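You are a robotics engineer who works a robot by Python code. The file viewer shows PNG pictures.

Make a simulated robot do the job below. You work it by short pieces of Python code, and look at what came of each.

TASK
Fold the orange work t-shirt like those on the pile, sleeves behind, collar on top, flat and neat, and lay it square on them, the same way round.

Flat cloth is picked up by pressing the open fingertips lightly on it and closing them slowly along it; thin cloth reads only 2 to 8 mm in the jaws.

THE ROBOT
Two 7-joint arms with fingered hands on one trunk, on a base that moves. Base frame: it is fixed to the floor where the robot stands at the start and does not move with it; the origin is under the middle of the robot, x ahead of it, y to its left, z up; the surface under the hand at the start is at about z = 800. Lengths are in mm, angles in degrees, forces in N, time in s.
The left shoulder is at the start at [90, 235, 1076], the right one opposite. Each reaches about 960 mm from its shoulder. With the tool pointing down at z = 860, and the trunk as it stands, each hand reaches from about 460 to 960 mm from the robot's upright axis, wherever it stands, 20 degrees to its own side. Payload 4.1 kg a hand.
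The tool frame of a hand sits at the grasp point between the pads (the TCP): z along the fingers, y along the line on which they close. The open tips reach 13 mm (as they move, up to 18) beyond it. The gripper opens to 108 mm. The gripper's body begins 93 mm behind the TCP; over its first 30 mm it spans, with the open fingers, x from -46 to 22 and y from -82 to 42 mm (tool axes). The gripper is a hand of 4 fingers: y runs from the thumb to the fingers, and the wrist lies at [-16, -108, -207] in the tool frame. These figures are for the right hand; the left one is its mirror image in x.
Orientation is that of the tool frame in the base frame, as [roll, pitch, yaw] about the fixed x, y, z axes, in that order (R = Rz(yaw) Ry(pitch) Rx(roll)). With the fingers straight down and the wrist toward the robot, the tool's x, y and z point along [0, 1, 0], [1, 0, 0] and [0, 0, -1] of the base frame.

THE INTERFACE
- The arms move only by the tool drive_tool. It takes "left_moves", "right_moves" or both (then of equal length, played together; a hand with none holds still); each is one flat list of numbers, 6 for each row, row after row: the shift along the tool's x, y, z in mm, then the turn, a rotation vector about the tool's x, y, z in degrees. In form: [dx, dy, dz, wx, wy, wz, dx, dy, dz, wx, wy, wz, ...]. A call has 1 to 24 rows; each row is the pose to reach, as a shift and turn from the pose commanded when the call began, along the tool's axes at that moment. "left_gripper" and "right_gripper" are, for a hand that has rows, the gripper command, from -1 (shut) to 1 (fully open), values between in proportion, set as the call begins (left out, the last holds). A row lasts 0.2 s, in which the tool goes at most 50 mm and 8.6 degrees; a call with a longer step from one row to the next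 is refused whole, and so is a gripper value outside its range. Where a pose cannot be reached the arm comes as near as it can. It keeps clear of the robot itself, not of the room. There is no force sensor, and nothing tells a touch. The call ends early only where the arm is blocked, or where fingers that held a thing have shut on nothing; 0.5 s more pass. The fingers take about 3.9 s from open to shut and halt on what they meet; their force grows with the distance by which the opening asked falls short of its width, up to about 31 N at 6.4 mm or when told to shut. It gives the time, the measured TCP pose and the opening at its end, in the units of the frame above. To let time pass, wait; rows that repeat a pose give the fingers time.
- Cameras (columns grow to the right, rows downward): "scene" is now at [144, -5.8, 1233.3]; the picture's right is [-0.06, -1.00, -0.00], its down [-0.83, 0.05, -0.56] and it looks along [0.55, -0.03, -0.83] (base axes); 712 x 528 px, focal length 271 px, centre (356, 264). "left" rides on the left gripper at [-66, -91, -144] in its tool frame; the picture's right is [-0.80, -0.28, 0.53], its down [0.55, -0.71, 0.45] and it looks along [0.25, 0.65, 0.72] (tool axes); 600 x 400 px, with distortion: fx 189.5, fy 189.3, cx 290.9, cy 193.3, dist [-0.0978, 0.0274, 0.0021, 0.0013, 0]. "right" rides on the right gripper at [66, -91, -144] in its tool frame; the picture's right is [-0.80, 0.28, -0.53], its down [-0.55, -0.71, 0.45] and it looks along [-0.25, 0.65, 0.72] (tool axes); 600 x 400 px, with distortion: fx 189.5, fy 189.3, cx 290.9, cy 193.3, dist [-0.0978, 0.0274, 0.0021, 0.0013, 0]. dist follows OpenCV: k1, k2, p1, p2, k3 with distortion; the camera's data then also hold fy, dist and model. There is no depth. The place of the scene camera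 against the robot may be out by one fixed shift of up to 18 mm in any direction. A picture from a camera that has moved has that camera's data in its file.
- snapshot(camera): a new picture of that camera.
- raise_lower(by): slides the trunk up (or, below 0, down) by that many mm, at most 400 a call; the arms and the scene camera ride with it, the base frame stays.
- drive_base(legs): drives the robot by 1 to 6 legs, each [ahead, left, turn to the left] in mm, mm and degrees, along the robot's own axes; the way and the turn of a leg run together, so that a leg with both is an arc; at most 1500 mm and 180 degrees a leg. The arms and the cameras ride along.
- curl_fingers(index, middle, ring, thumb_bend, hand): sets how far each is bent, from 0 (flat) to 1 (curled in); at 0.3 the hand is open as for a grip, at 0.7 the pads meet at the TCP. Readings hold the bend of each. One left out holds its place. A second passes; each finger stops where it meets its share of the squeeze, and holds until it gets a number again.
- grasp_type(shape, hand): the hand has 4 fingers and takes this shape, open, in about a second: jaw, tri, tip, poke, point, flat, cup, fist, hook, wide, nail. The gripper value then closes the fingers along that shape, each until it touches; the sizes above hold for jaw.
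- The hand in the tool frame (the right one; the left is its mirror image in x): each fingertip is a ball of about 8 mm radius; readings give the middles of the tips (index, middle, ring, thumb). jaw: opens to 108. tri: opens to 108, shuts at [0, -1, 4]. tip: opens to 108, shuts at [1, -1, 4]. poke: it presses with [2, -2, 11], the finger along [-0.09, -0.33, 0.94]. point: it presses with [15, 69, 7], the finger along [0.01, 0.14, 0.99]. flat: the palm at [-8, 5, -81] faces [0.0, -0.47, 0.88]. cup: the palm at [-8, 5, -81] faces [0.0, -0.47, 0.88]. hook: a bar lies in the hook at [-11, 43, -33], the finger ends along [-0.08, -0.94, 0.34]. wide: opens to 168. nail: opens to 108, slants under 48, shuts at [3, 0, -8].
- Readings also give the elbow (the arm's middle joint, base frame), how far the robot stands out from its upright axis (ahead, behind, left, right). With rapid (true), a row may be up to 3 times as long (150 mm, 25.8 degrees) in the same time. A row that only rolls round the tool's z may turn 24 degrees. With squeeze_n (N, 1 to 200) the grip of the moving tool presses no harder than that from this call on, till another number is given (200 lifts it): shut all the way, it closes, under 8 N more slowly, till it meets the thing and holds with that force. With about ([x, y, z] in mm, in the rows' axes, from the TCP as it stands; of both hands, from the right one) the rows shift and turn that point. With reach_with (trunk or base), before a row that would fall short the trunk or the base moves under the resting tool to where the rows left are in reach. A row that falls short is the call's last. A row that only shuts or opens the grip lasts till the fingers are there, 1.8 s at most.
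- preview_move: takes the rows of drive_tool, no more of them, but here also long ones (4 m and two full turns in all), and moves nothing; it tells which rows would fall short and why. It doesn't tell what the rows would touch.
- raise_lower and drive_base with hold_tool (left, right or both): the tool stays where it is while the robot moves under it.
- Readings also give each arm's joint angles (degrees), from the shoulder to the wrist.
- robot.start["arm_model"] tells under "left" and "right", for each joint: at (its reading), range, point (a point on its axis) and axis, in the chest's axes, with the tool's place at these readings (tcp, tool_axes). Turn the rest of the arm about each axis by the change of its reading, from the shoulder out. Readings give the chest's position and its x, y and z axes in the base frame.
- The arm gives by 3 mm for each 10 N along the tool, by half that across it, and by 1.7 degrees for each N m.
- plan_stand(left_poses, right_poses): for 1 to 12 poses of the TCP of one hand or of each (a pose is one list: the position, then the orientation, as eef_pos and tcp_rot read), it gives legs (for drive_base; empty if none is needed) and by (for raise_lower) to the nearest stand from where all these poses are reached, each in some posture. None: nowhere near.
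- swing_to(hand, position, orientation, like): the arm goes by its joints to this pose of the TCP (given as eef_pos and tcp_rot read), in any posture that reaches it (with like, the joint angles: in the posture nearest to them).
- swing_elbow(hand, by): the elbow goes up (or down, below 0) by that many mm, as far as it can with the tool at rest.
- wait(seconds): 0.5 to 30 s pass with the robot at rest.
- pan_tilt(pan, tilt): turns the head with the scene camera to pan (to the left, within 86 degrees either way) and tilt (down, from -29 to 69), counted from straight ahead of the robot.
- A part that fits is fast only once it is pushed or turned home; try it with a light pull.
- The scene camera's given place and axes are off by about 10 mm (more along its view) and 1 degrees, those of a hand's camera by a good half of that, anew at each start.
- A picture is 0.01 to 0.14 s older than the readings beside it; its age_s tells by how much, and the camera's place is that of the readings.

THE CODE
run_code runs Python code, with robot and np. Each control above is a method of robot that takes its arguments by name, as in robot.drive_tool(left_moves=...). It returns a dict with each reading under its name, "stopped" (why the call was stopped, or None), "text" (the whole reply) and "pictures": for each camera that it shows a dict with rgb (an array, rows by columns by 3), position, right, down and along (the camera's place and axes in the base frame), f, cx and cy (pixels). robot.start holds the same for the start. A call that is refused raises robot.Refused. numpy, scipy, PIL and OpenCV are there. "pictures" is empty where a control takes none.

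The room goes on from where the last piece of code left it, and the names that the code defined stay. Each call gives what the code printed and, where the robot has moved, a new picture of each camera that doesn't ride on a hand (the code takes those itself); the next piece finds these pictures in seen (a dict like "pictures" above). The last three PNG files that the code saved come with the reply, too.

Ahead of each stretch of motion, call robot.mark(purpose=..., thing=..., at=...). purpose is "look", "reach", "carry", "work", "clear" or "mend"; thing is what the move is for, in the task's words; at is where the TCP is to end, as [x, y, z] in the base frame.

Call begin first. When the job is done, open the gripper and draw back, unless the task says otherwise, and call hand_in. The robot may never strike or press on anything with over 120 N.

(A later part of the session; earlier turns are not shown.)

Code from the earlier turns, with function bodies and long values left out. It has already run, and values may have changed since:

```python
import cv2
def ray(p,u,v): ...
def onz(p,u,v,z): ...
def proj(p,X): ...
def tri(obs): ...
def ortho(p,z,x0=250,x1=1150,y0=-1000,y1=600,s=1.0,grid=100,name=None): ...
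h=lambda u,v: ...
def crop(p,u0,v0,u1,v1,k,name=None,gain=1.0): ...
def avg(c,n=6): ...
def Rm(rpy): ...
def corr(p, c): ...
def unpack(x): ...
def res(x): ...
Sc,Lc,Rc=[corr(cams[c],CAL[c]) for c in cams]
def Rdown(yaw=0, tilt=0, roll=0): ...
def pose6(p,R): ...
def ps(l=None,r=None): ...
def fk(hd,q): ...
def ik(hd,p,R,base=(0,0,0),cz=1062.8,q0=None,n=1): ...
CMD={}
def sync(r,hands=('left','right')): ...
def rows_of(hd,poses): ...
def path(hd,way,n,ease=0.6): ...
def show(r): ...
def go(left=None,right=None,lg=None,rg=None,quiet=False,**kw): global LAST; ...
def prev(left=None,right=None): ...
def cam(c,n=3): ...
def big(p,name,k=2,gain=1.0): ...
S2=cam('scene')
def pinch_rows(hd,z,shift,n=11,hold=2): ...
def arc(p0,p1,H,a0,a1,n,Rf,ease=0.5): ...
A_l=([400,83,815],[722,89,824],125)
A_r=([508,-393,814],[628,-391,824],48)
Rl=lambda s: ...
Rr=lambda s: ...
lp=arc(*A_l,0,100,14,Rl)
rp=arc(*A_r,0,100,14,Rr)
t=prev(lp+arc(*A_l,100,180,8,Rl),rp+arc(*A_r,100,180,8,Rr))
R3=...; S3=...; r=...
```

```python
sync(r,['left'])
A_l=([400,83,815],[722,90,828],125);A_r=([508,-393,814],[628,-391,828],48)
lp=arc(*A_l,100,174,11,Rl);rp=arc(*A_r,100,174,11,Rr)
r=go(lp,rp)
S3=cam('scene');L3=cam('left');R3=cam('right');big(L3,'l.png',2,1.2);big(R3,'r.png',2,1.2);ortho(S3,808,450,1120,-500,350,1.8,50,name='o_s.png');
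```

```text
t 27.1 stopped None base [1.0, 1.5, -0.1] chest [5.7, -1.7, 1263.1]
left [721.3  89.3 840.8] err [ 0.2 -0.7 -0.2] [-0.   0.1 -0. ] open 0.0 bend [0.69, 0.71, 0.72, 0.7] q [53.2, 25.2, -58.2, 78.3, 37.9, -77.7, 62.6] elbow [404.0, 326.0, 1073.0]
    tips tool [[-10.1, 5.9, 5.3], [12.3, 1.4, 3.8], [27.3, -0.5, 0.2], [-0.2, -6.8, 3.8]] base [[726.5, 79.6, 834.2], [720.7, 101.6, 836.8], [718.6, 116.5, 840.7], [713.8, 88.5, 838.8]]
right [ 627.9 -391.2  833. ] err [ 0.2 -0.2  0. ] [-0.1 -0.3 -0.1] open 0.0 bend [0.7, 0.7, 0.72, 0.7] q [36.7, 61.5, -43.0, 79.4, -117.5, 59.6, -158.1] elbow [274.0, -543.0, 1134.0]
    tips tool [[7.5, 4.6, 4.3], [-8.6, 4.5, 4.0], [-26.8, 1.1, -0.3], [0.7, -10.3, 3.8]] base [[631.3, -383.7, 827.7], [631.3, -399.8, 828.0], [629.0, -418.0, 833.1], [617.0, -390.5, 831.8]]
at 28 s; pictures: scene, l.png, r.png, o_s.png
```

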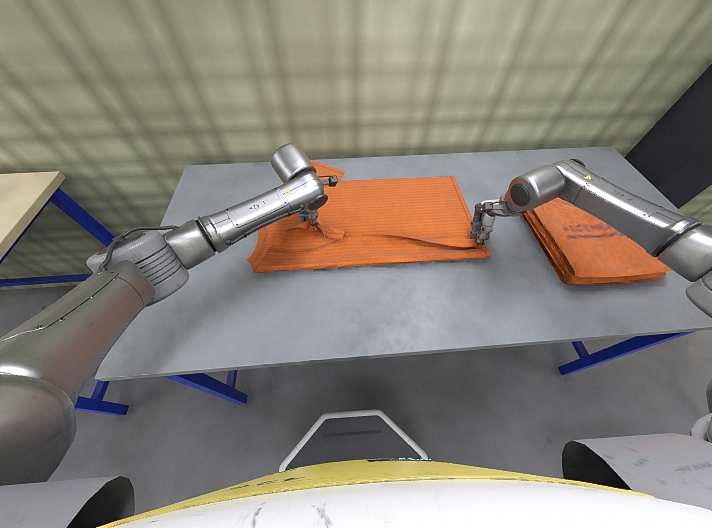

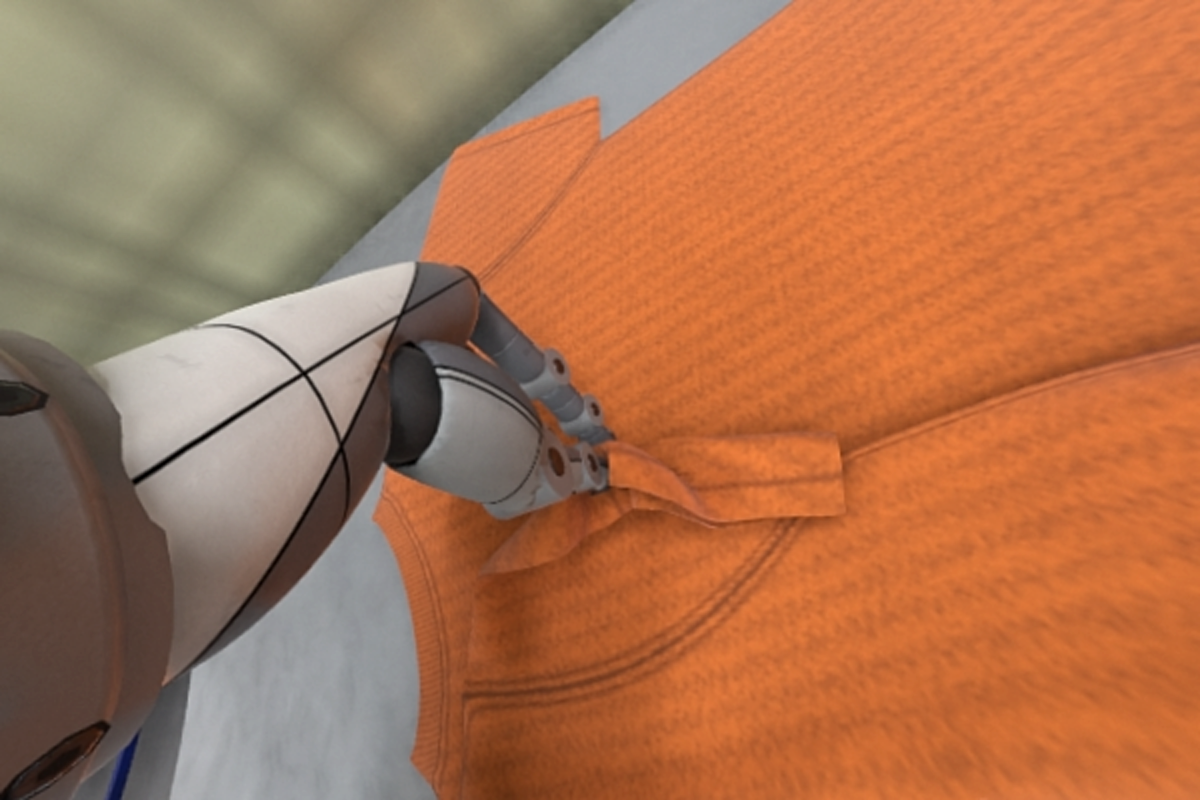

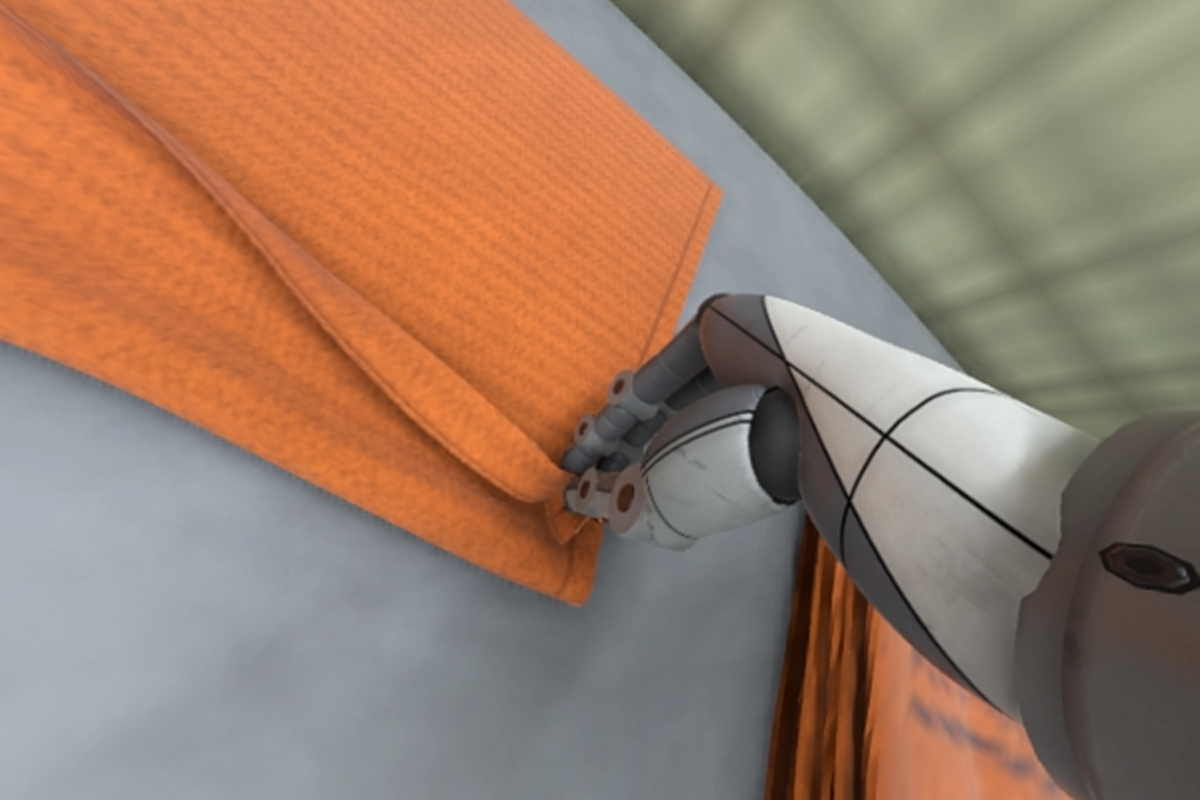

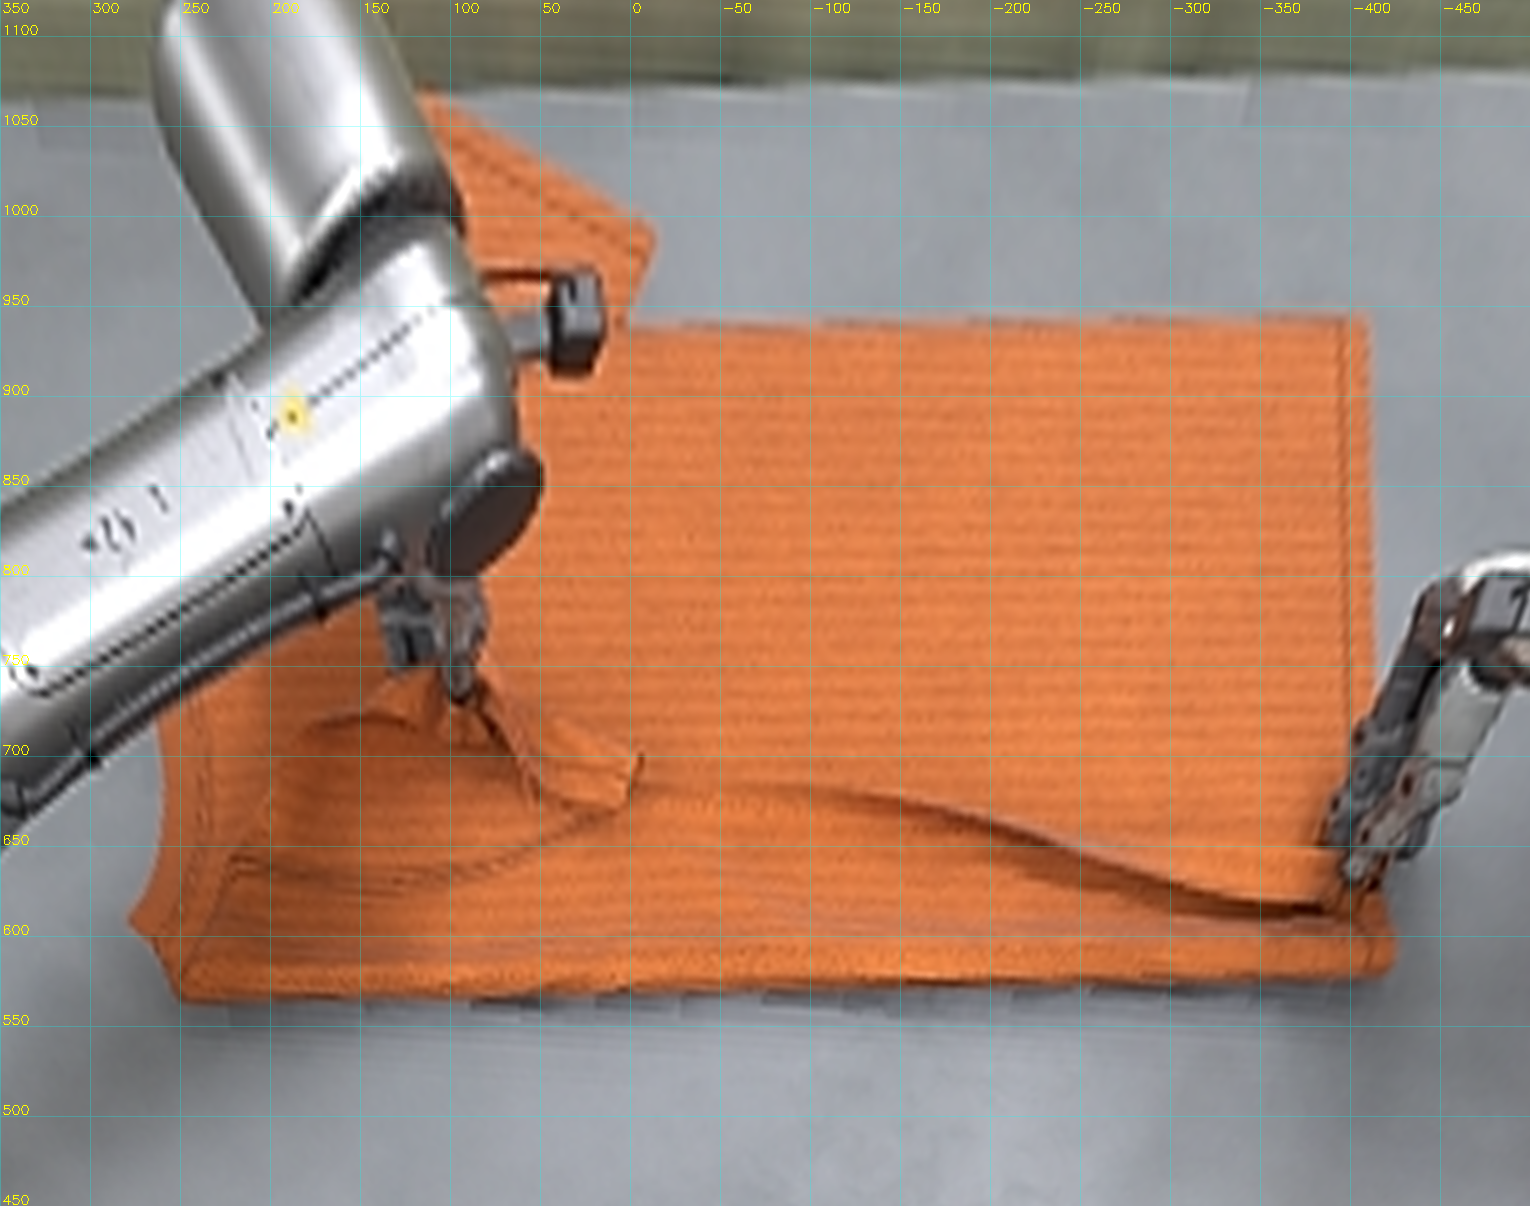

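```python
robot.mark(purpose='clear',thing='orange t-shirt, near side',at=[790,95,880])
lp=path('left',[([735,91,836],Rdown(5,-14)),([760,93,845],Rdown(3,-10)),([790,95,880],Rdown(0,-5))],10,0.8)
rp=path('right',[([640,-391,832],Rdown(0,-14)),([665,-391,842],Rdown(0,-10)),([700,-391,880],Rdown(0,-5))],10,0.8)
lp=[CMD['left']]+lp;rp=[CMD['right']]+rp
r=go(lp,rp,lg=-0.4,rg=-0.4)
if r['stopped']: sync(r)
S3=cam('scene');L3=cam('left');R3=cam('right');big(L3,'l.png',2,1.2);big(R3,'r.png',2,1.2);ortho(S3,808,450,1120,-500,350,1.8,50,name='o_s.png');
```

```text
t 30.8 stopped None base [1.0, 1.5, -0.1] chest [6.0, -1.6, 1263.8]
left [790.5  94.3 879.1] err [ 0.5 -0.7 -0.9] [-0.2  0.3  0.2] open 33.2 bend [0.58, 0.58, 0.58, 0.58] q [57.6, 24.4, -57.9, 70.6, 34.9, -68.4, 56.6] elbow [421.0, 314.0, 1098.0]
    tips tool [[-9.3, 23.7, 4.0], [10.3, 24.2, 4.4], [28.3, 23.8, 0.0], [2.3, -25.3, 3.4]] base [[813.8, 85.1, 873.0], [814.2, 104.7, 872.4], [814.1, 122.7, 876.8], [765.0, 96.5, 878.0]]
right [ 700.6 -391.2  880.6] err [ 0.6 -0.2  0.6] [-0.1 -0.   0.1] open 33.4 bend [0.58, 0.58, 0.58, 0.58] q [41.4, 59.1, -40.1, 74.3, -119.7, 55.8, -160.7] elbow [300.0, -529.0, 1142.0]
    tips tool [[8.7, 24.4, 3.6], [-9.9, 23.9, 3.6], [-27.2, 25.5, 0.8], [-2.6, -24.9, 3.1]] base [[724.6, -382.5, 874.9], [724.1, -401.1, 874.9], [726.0, -418.4, 877.6], [675.5, -393.8, 879.7]]
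at 31 s; pictures: scene, l.png, r.png, o_s.png
```

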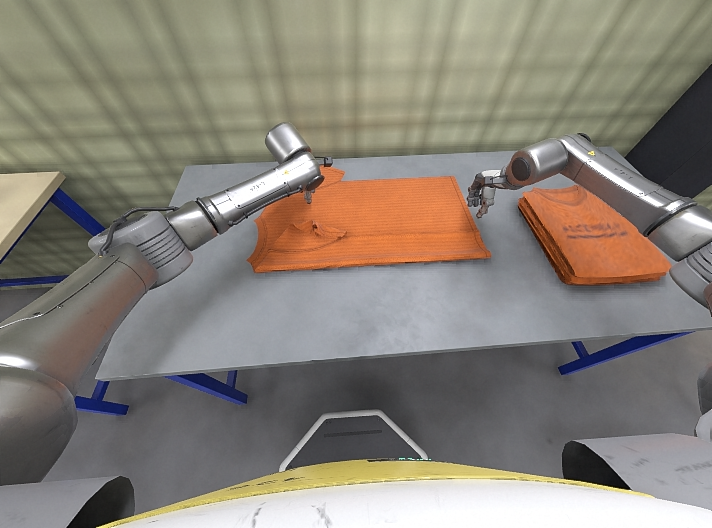

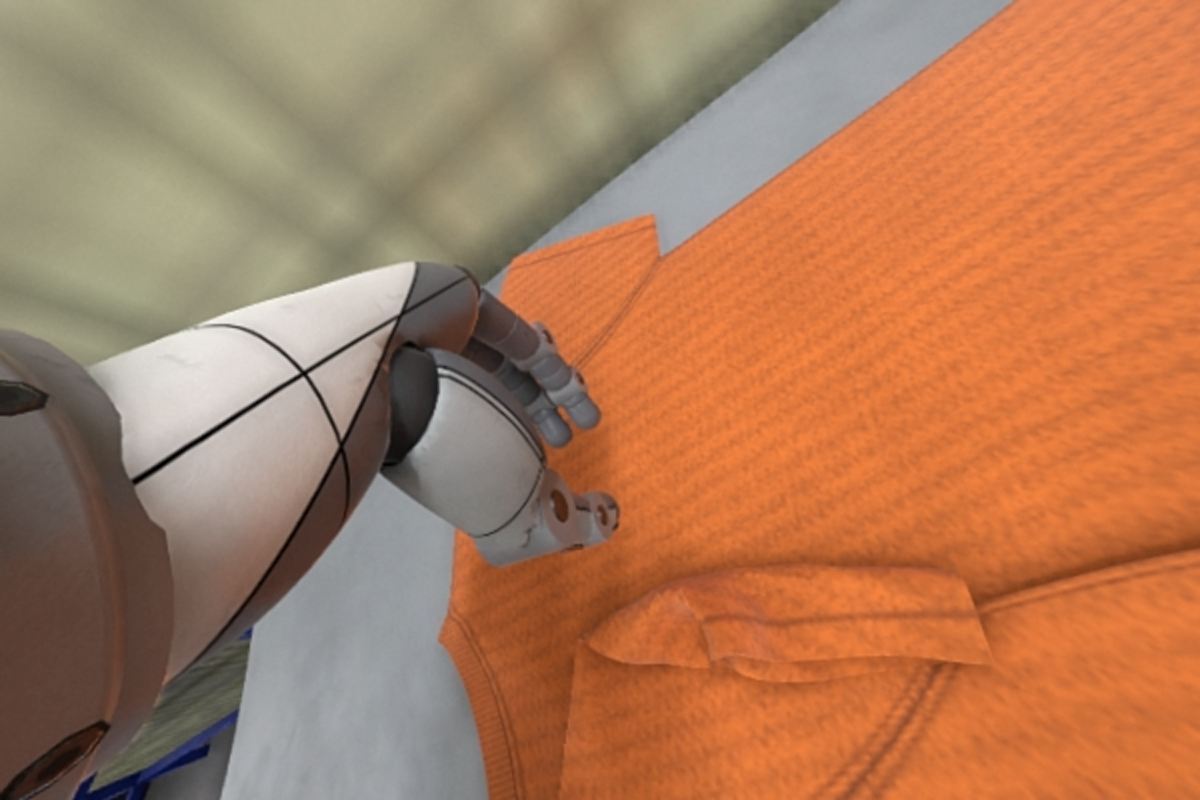

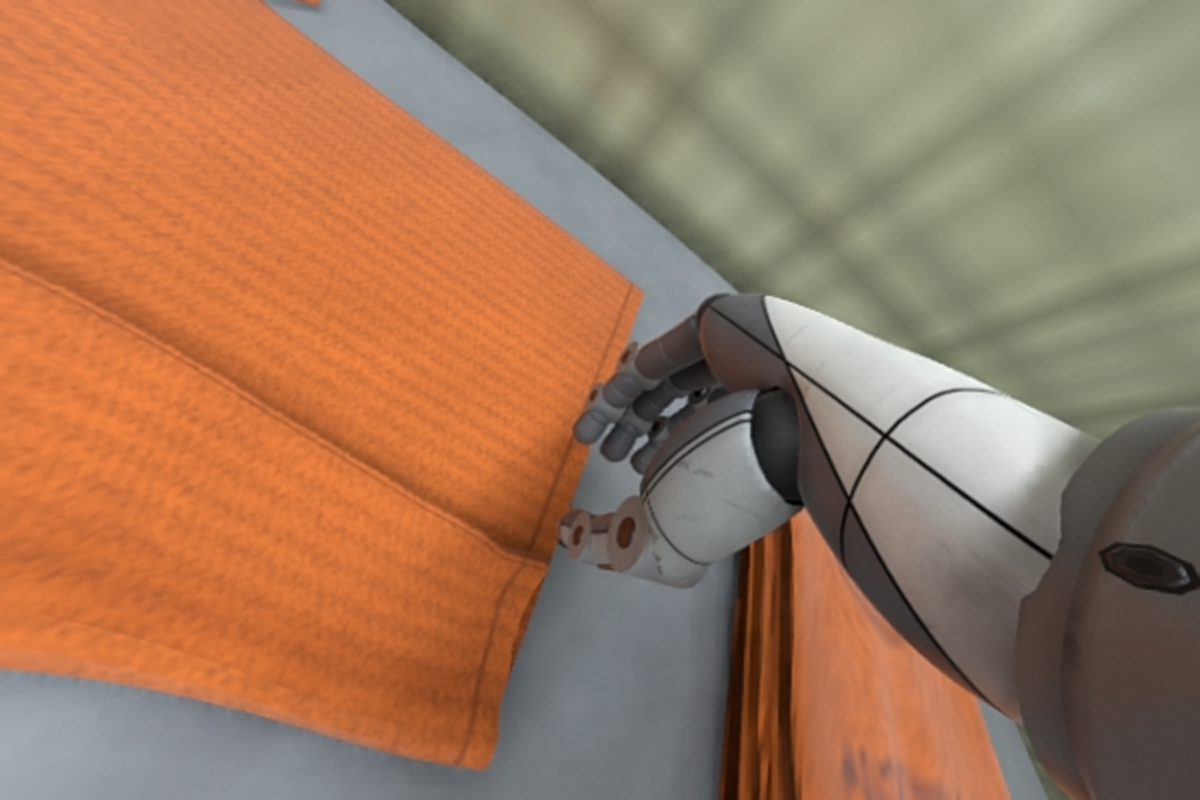

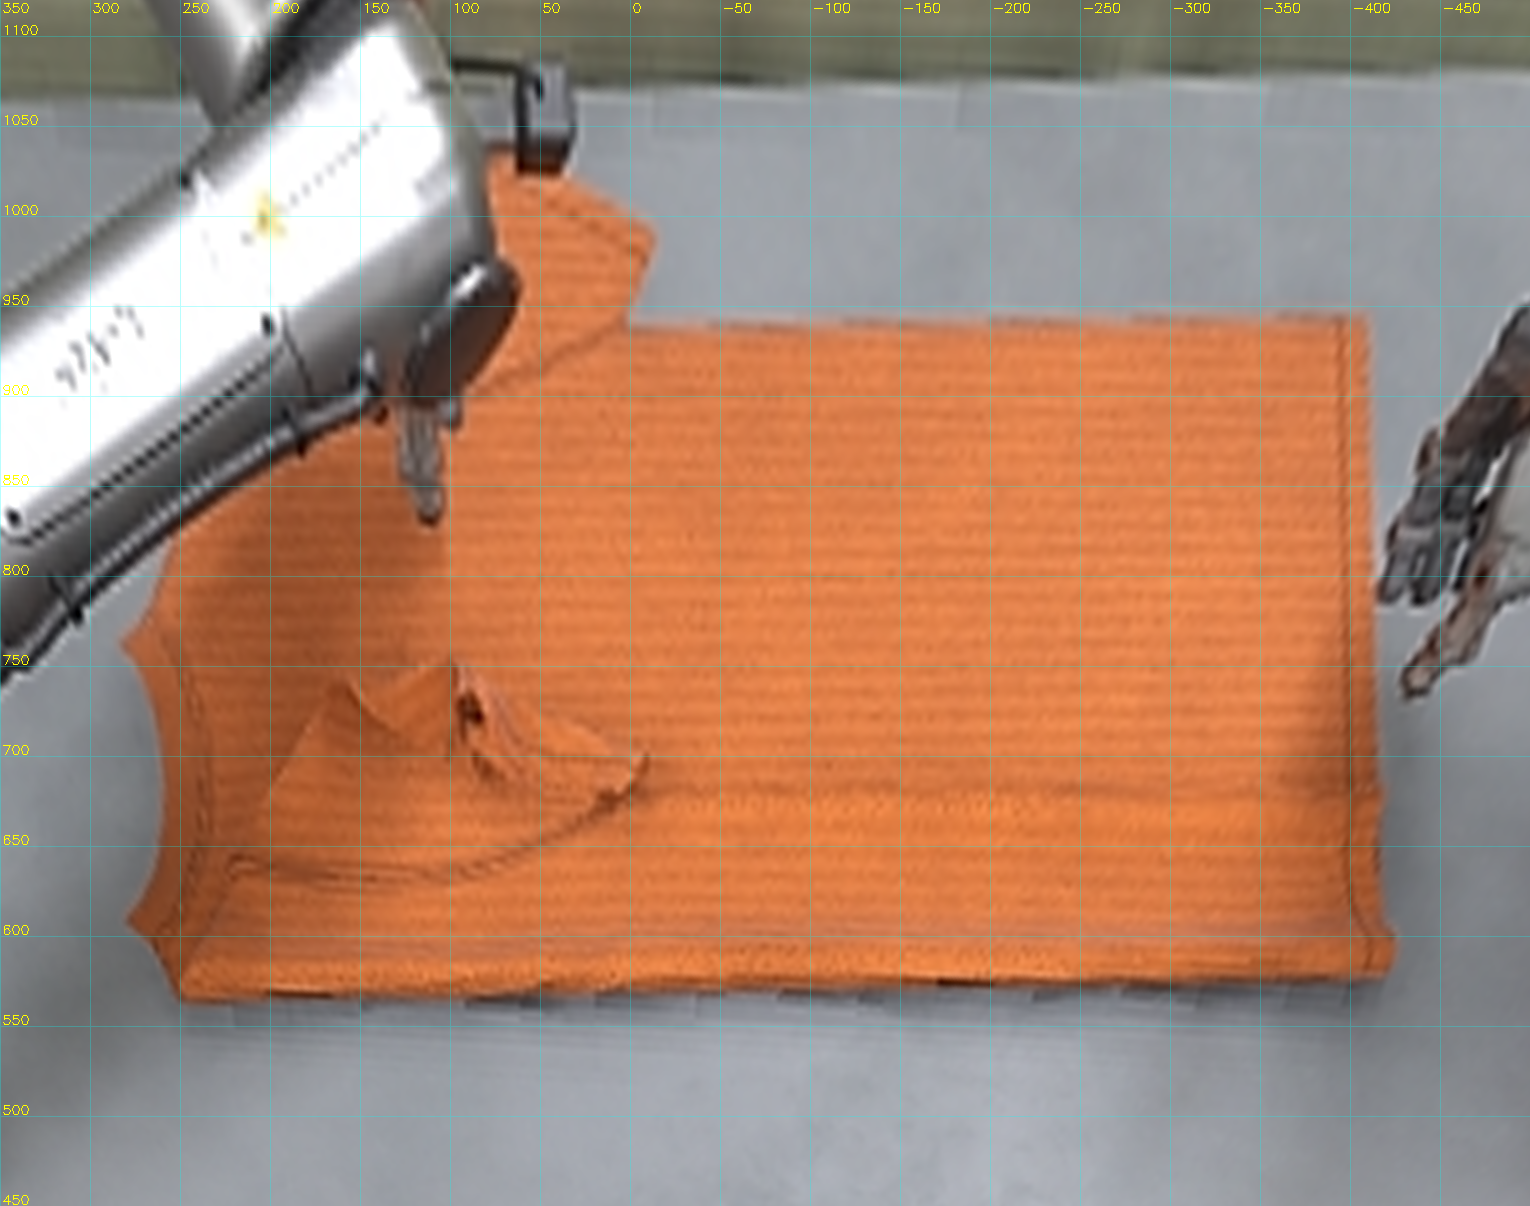

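```python
crop(S3,270,200,370,260,14,'c1.png',1.1);crop(L3,270,260,520,370,6,'c2.png',1.3);
ortho(L3,808,600,800,-50,230,5,50,name='o_l.png');
```

```text
at 31 s; pictures: c1.png, c2.png, o_l.png
```

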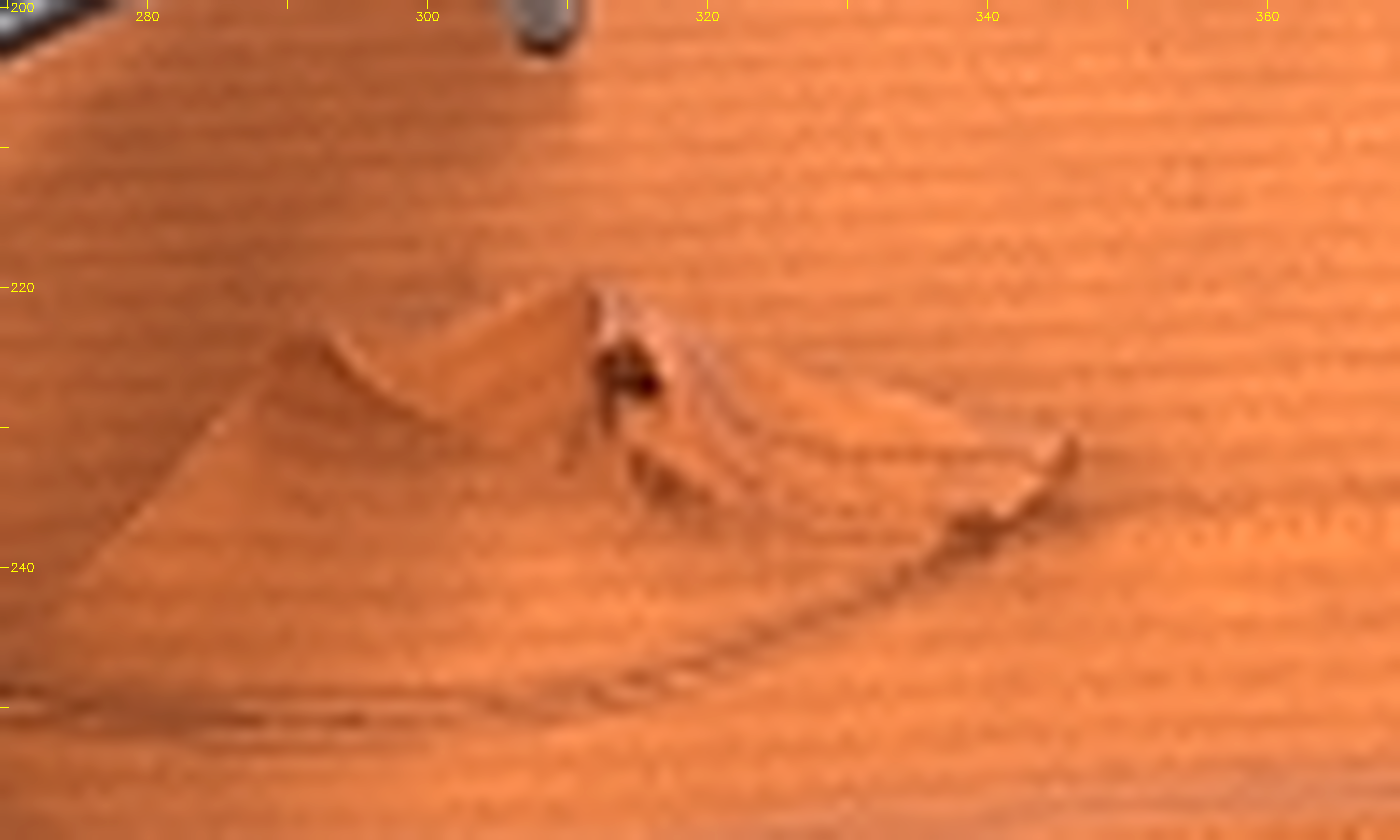

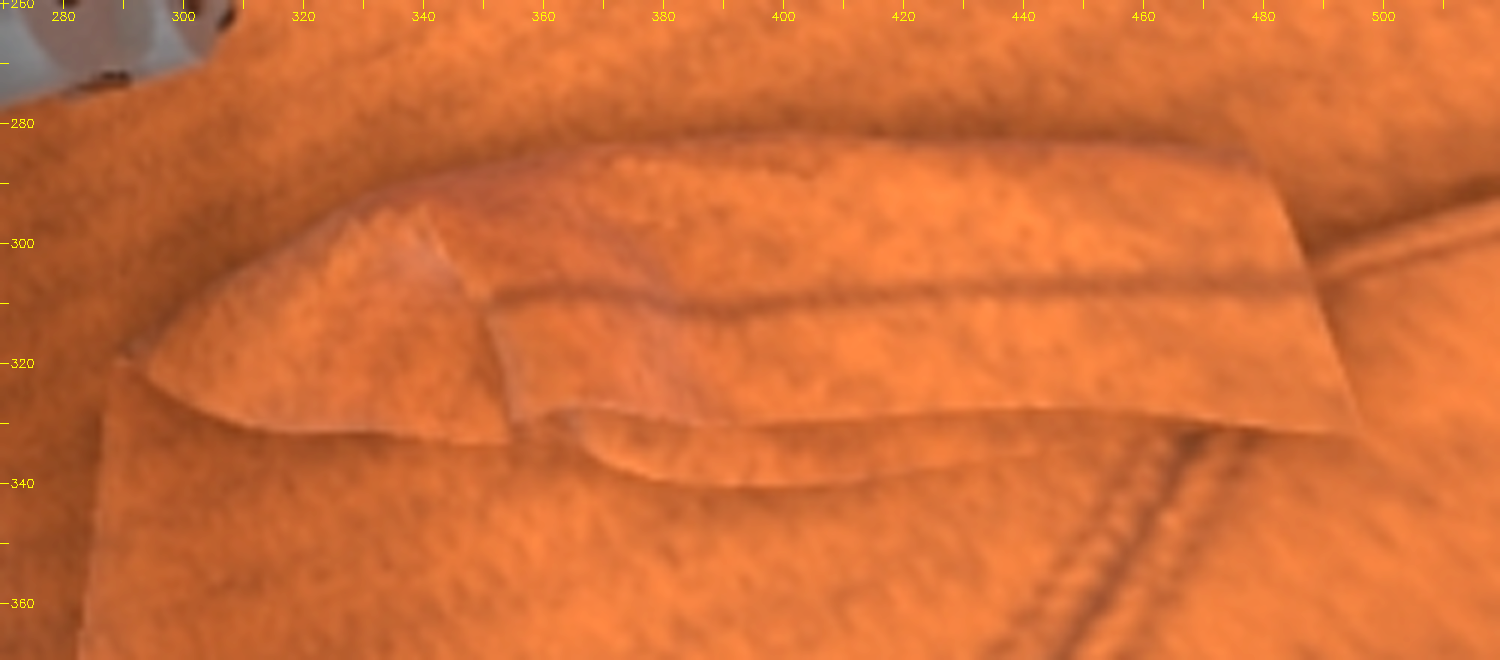

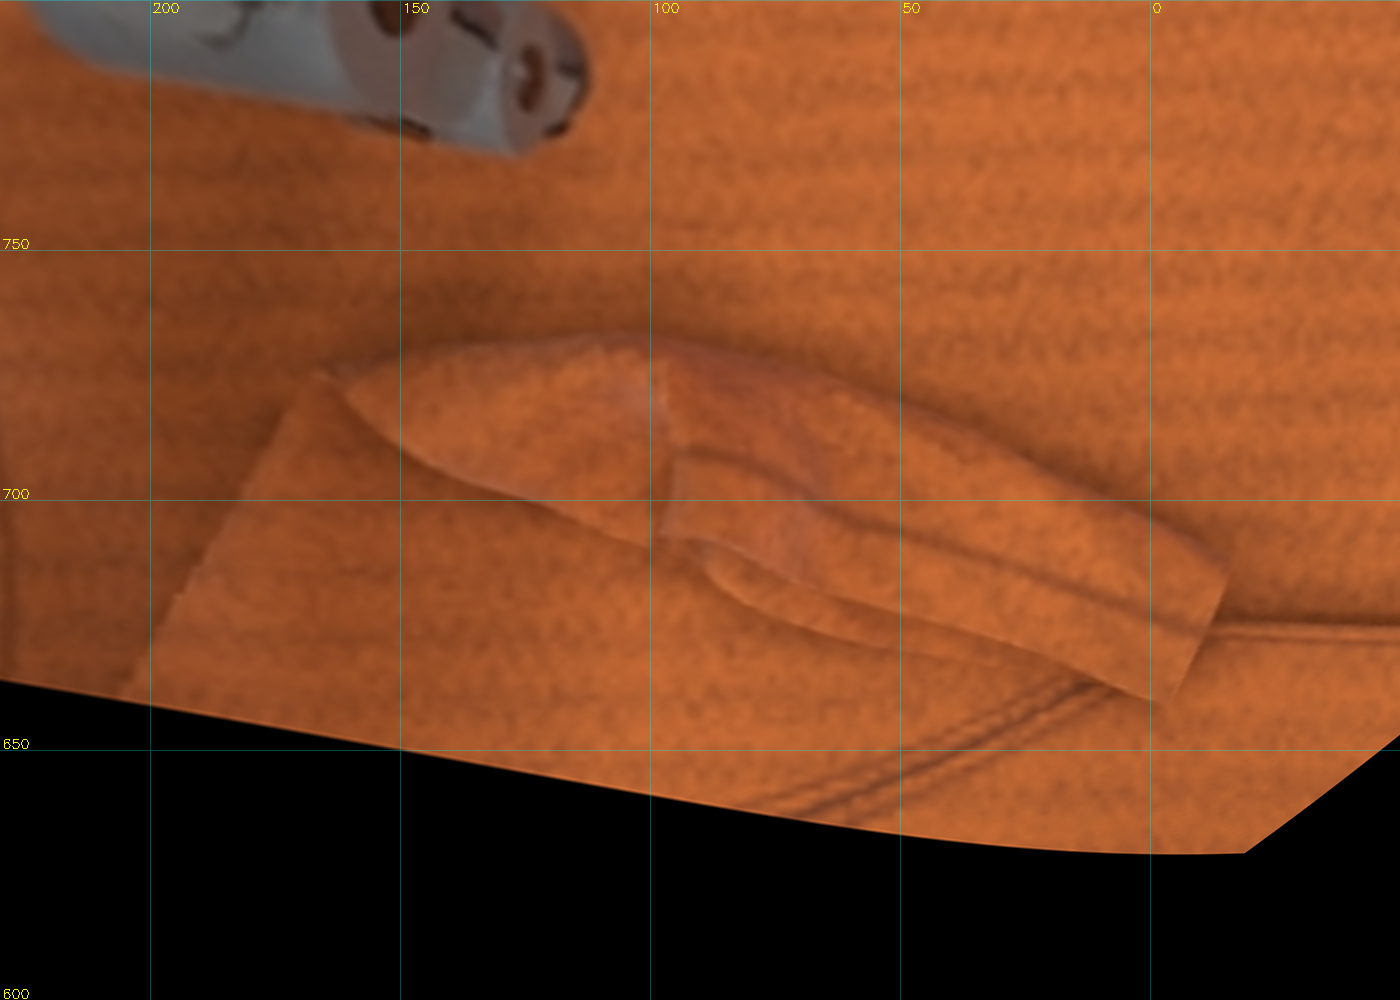

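```python
robot.mark(purpose='mend',thing='orange t-shirt, brush the near cuff flat',at=[800,45,835])
lp=path('left',[([700,88,868],Rdown(-8)),([636,82,850],Rdown(-12)),([632,80,826],Rdown(-12))],9,0.7)
r=go(lp,quiet=True)
lp=path('left',[([655,75,823],Rdown(-12)),([770,52,823],Rdown(-12)),([800,48,835],Rdown(-12))],12,0.5)
r=go(lp)
S3=cam('scene');L3=cam('left');big(L3,'l.png',2,1.2);ortho(S3,808,450,1120,-500,350,1.8,50,name='o_s.png');
```

```text
t 35.9 stopped None base [1.0, 1.5, -0.1] chest [6.1, -1.8, 1262.9]
left [800.5  47.3 834.1] err [ 0.5 -0.7 -0.9] [-0.2  0.1 -0.1] open 33.2 bend [0.58, 0.58, 0.58, 0.58] q [57.0, 20.0, -62.9, 63.2, 33.0, -53.4, 49.4] elbow [418.0, 286.0, 1082.0]
    tips tool [[-9.3, 23.7, 4.0], [10.3, 24.2, 4.4], [28.3, 23.8, 0.0], [2.3, -25.3, 3.4]] base [[821.7, 33.2, 830.1], [826.3, 52.3, 829.6], [829.7, 70.0, 834.0], [776.2, 54.8, 830.7]]
right [ 700.4 -391.   880.1] err [0.4 0.  0.1] [-0.1 -0.   0.1] open 33.4 bend [0.58, 0.58, 0.58, 0.58] q [41.4, 59.2, -40.1, 74.4, -119.7, 55.9, -160.6] elbow [300.0, -529.0, 1141.0]
    tips tool [[8.7, 24.4, 3.6], [-9.9, 23.9, 3.6], [-27.2, 25.5, 0.8], [-2.6, -24.9, 3.1]] base [[724.4, -382.3, 874.4], [723.9, -400.9, 874.4], [725.8, -418.2, 877.1], [675.3, -393.6, 879.2]]
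at 36 s; pictures: scene, l.png, o_s.png
```

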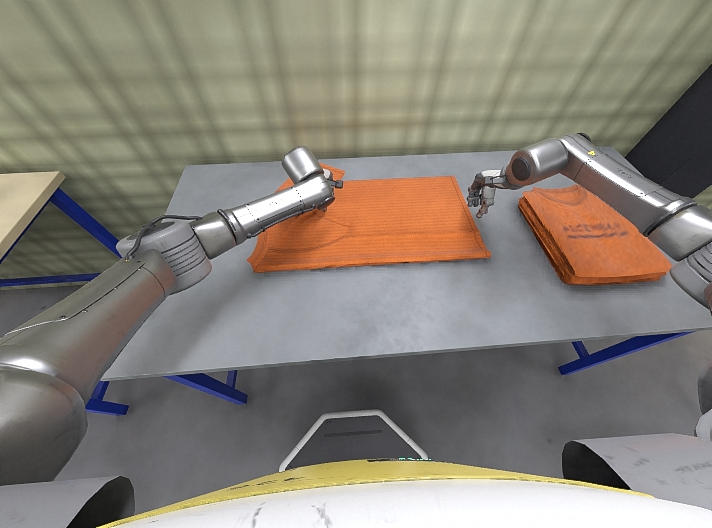

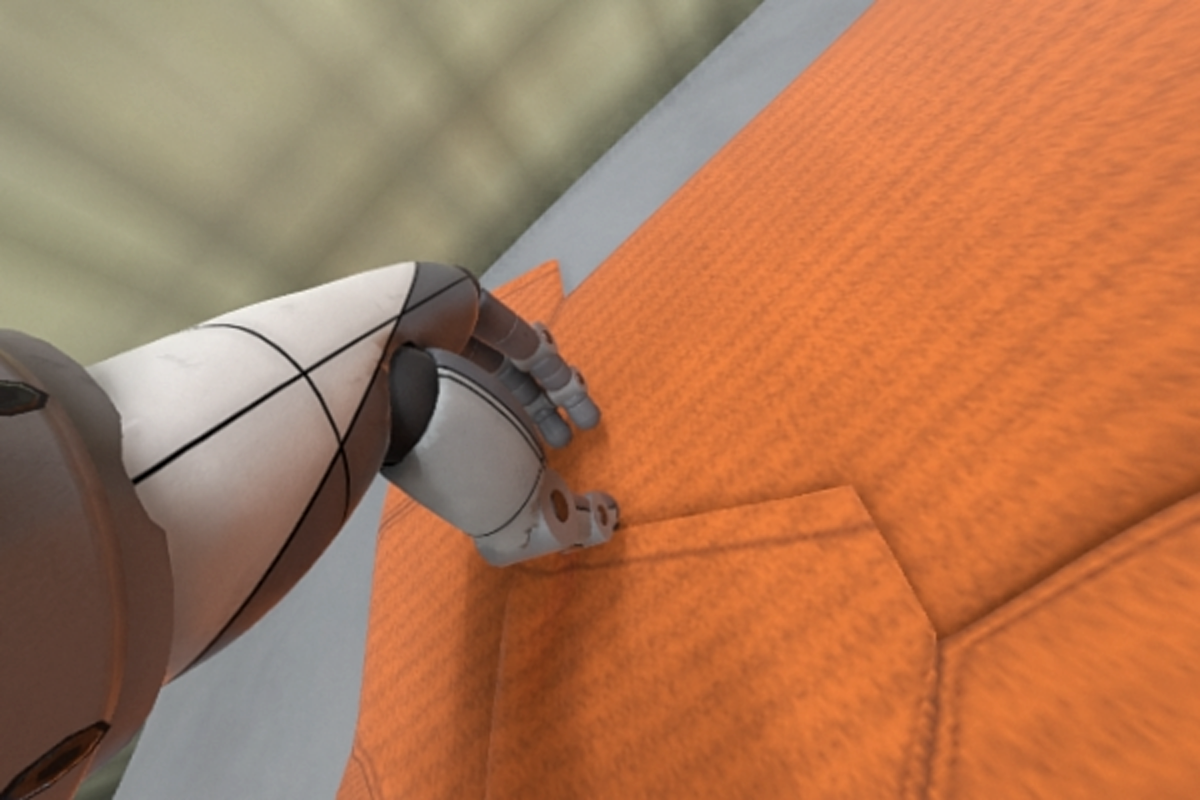

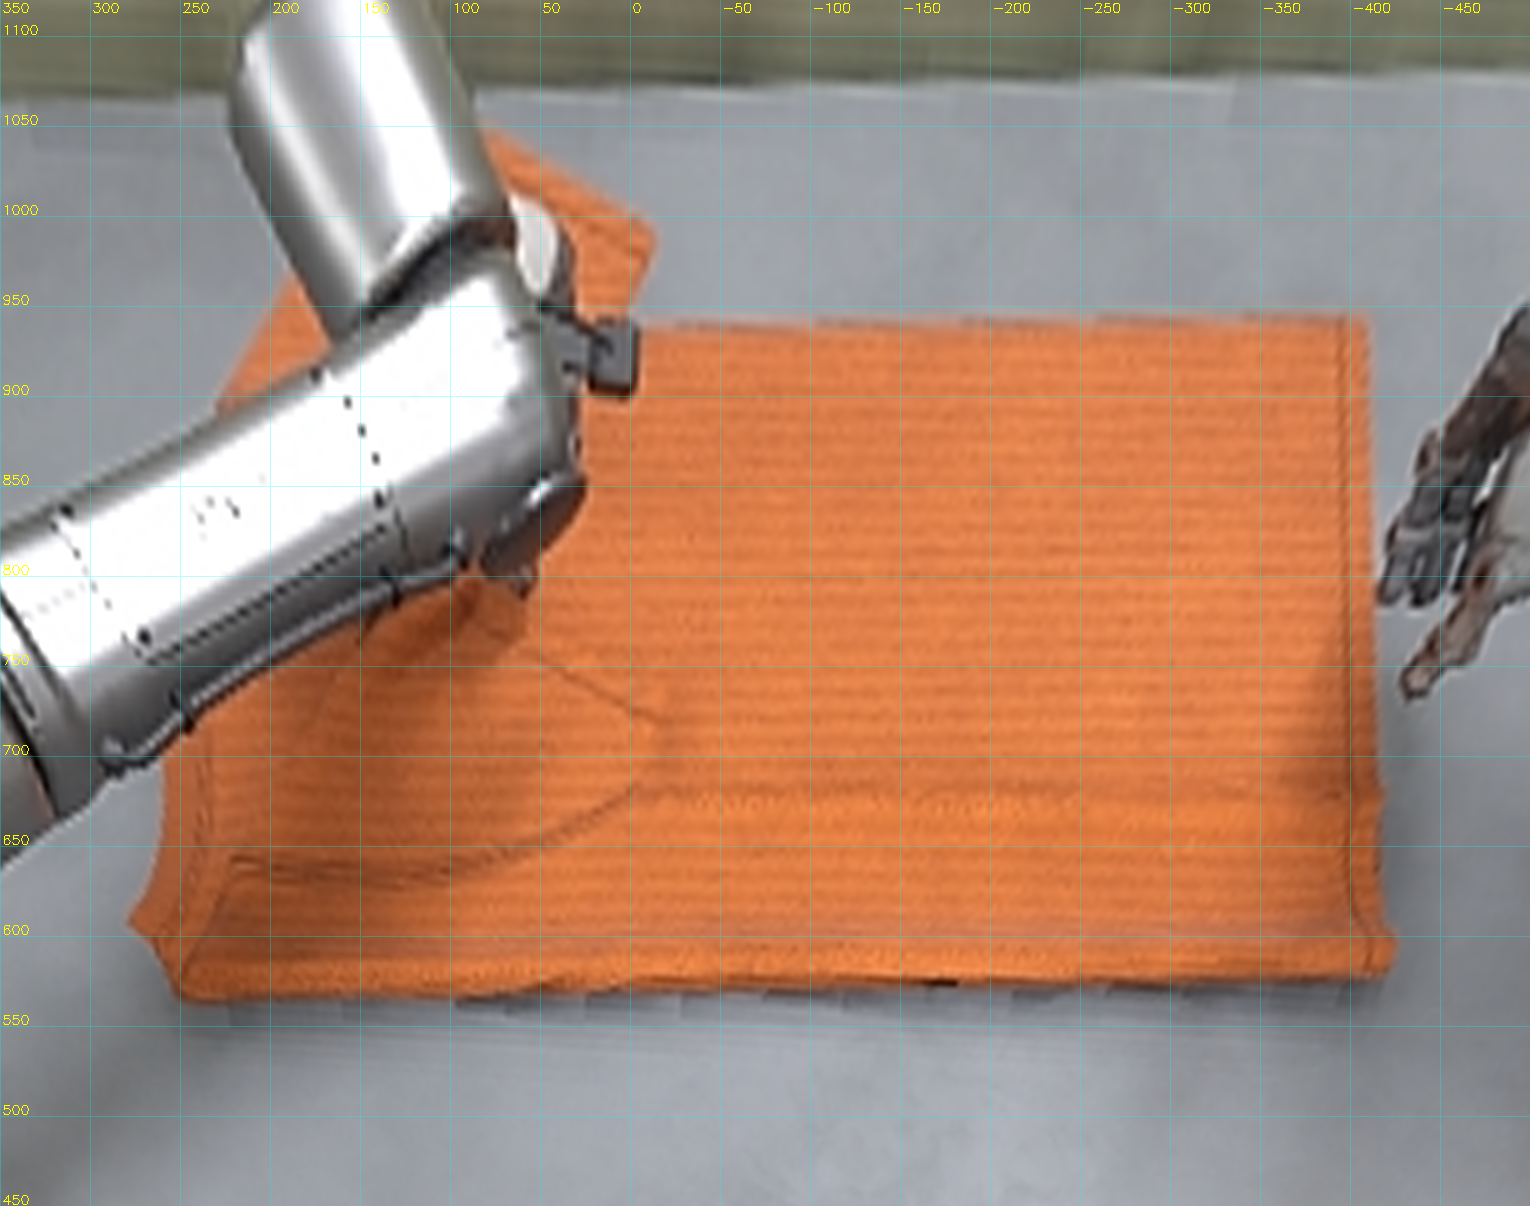

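```python
robot.mark(purpose='reach',thing='orange t-shirt, far sleeve and far hem corner',at=[1030,108,850])
r=robot.raise_lower(by=-150,hold_tool='both');sync(r);show(r)
r=robot.drive_base(legs=[[140,-50,0]]);sync(r);show(r)
lp=path('left',[([985,60,862],Rdown(-2)),([1030,108,850],Rdown(4))],8);rp=path('right',[([922,-384,850],Rdown(-8))],8)
prev(lp,rp)
```

```text
t 38.8 stopped None base [1.0, 1.5, -0.1] chest [5.5, -1.6, 1115.5]
left [800.2  46.9 834.6] err [0. 0. 0.] [0. 0. 0.] open 33.2 bend [0.58, 0.58, 0.58, 0.58] q [65.1, 27.1, -57.7, 77.8, 40.8, -68.8, 49.5] elbow [443.0, 316.0, 1000.0]
    tips tool [[-9.3, 23.7, 4.0], [10.3, 24.2, 4.4], [28.3, 23.8, 0.0], [2.3, -25.3, 3.4]] base [[821.4, 32.8, 830.6], [826.0, 51.9, 830.1], [829.4, 69.6, 834.5], [775.9, 54.4, 831.2]]
right [ 700.7 -391.4  880.1] err [0. 0. 0.] [0. 0. 0.] open 33.4 bend [0.58, 0.58, 0.58, 0.58] q [50.3, 66.3, -36.4, 80.6, -113.1, 69.4, -159.8] elbow [307.0, -546.0, 1062.0]
    tips tool [[8.7, 24.4, 3.6], [-9.9, 23.9, 3.6], [-27.2, 25.5, 0.8], [-2.6, -24.9, 3.1]] base [[724.7, -382.7, 874.4], [724.2, -401.3, 874.4], [726.1, -418.6, 877.1], [675.6, -394.0, 879.2]]
t 41.0 stopped None base [141.7, -48.1, -0.0] chest [144.5, -51.4, 1115.5]
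left [939.3  -3.4 834.8] err [0. 0. 0.] [0. 0. 0.] open 33.2 bend [0.58, 0.58, 0.58, 0.58] q [65.0, 27.2, -57.7, 77.9, 40.8, -68.8, 49.5] elbow [583.0, 266.0, 1000.0]
    tips tool [[-9.3, 23.7, 4.0], [10.3, 24.2, 4.4], [28.3, 23.8, 0.0], [2.3, -25.3, 3.4]] base [[960.5, -17.5, 830.8], [965.1, 1.6, 830.4], [968.5, 19.3, 834.7], [915.0, 4.1, 831.4]]
right [ 838.8 -442.2  880.5] err [0. 0. 0.] [0. 0. 0.] open 33.4 bend [0.58, 0.58, 0.58, 0.58] q [50.2, 66.3, -36.4, 80.8, -113.1, 69.4, -159.7] elbow [445.0, -597.0, 1062.0]
    tips tool [[8.7, 24.4, 3.6], [-9.9, 23.9, 3.6], [-27.2, 25.5, 0.8], [-2.6, -24.9, 3.1]] base [[862.8, -433.5, 874.8], [862.3, -452.1, 874.8], [864.1, -469.4, 877.5], [813.7, -444.8, 879.6]]
every row is in reach
left fingertips at the last pose, as now bent (base frame): [[1054.0, 101.0, 846.0], [1053.0, 120.0, 846.0], [1052.0, 138.0, 850.0], [1005.0, 108.0, 847.0]]
right fingertips at the last pose, as now bent (base frame): [[947.0, -378.0, 846.0], [944.0, -397.0, 846.0], [943.0, -415.0, 849.0], [897.0, -382.0, 847.0]]
at 41 s; pictures: scene
```

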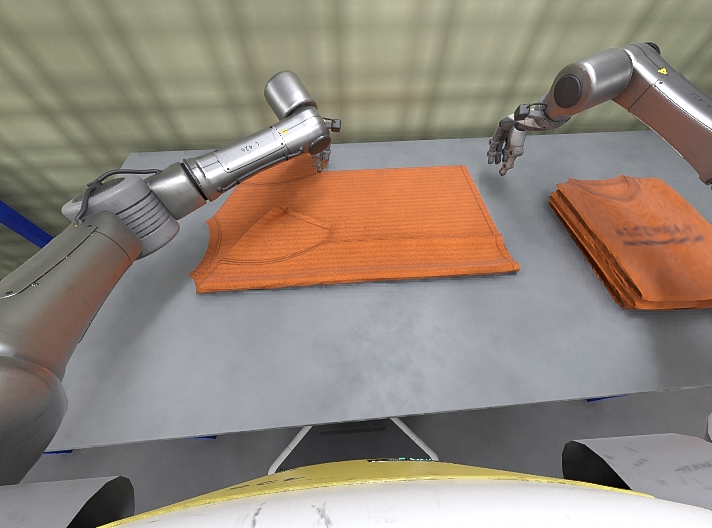

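```python
S4=cam('scene')
def wall(p,x):
    Y,Z=np.meshgrid(np.arange(-50,-450,-3.),np.arange(1150,830,-3.))
    uv=proj(p,np.stack([x-0.0186*Y,Y,Z],-1)).astype(np.float32)
    g=cv2.remap(p['rgb'],uv[...,0],uv[...,1],cv2.INTER_LINEAR).astype(np.float32).mean(2)
    return cv2.GaussianBlur(g,(0,0),1.5)-cv2.GaussianBlur(g,(0,0),12)
for x in range(1060,1260,20):
    a=wall(S2,x)[:,:100];b=wall(S4,x)[:,:100];c=wall(Sc,x)[:,:100];print(x,round(np.corrcoef(a.ravel(),b.ravel())[0,1],3),round(np.corrcoef(a.ravel(),c.ravel())[0,1],3))
ortho(S4,805,450,1120,-500,350,1.8,50,name='o_s.png');L4=cam('left');big(L4,'l.png',2,1.2)
```

```text
1060 0.239 0.3
1080 0.234 0.331
1100 0.235 0.373
1120 0.245 0.408
1140 0.256 0.429
1160 0.258 0.433
1180 0.252 0.419
1200 0.236 0.387
1220 0.212 0.323
1240 0.203 0.247
at 41 s; pictures: o_s.png, l.png
```

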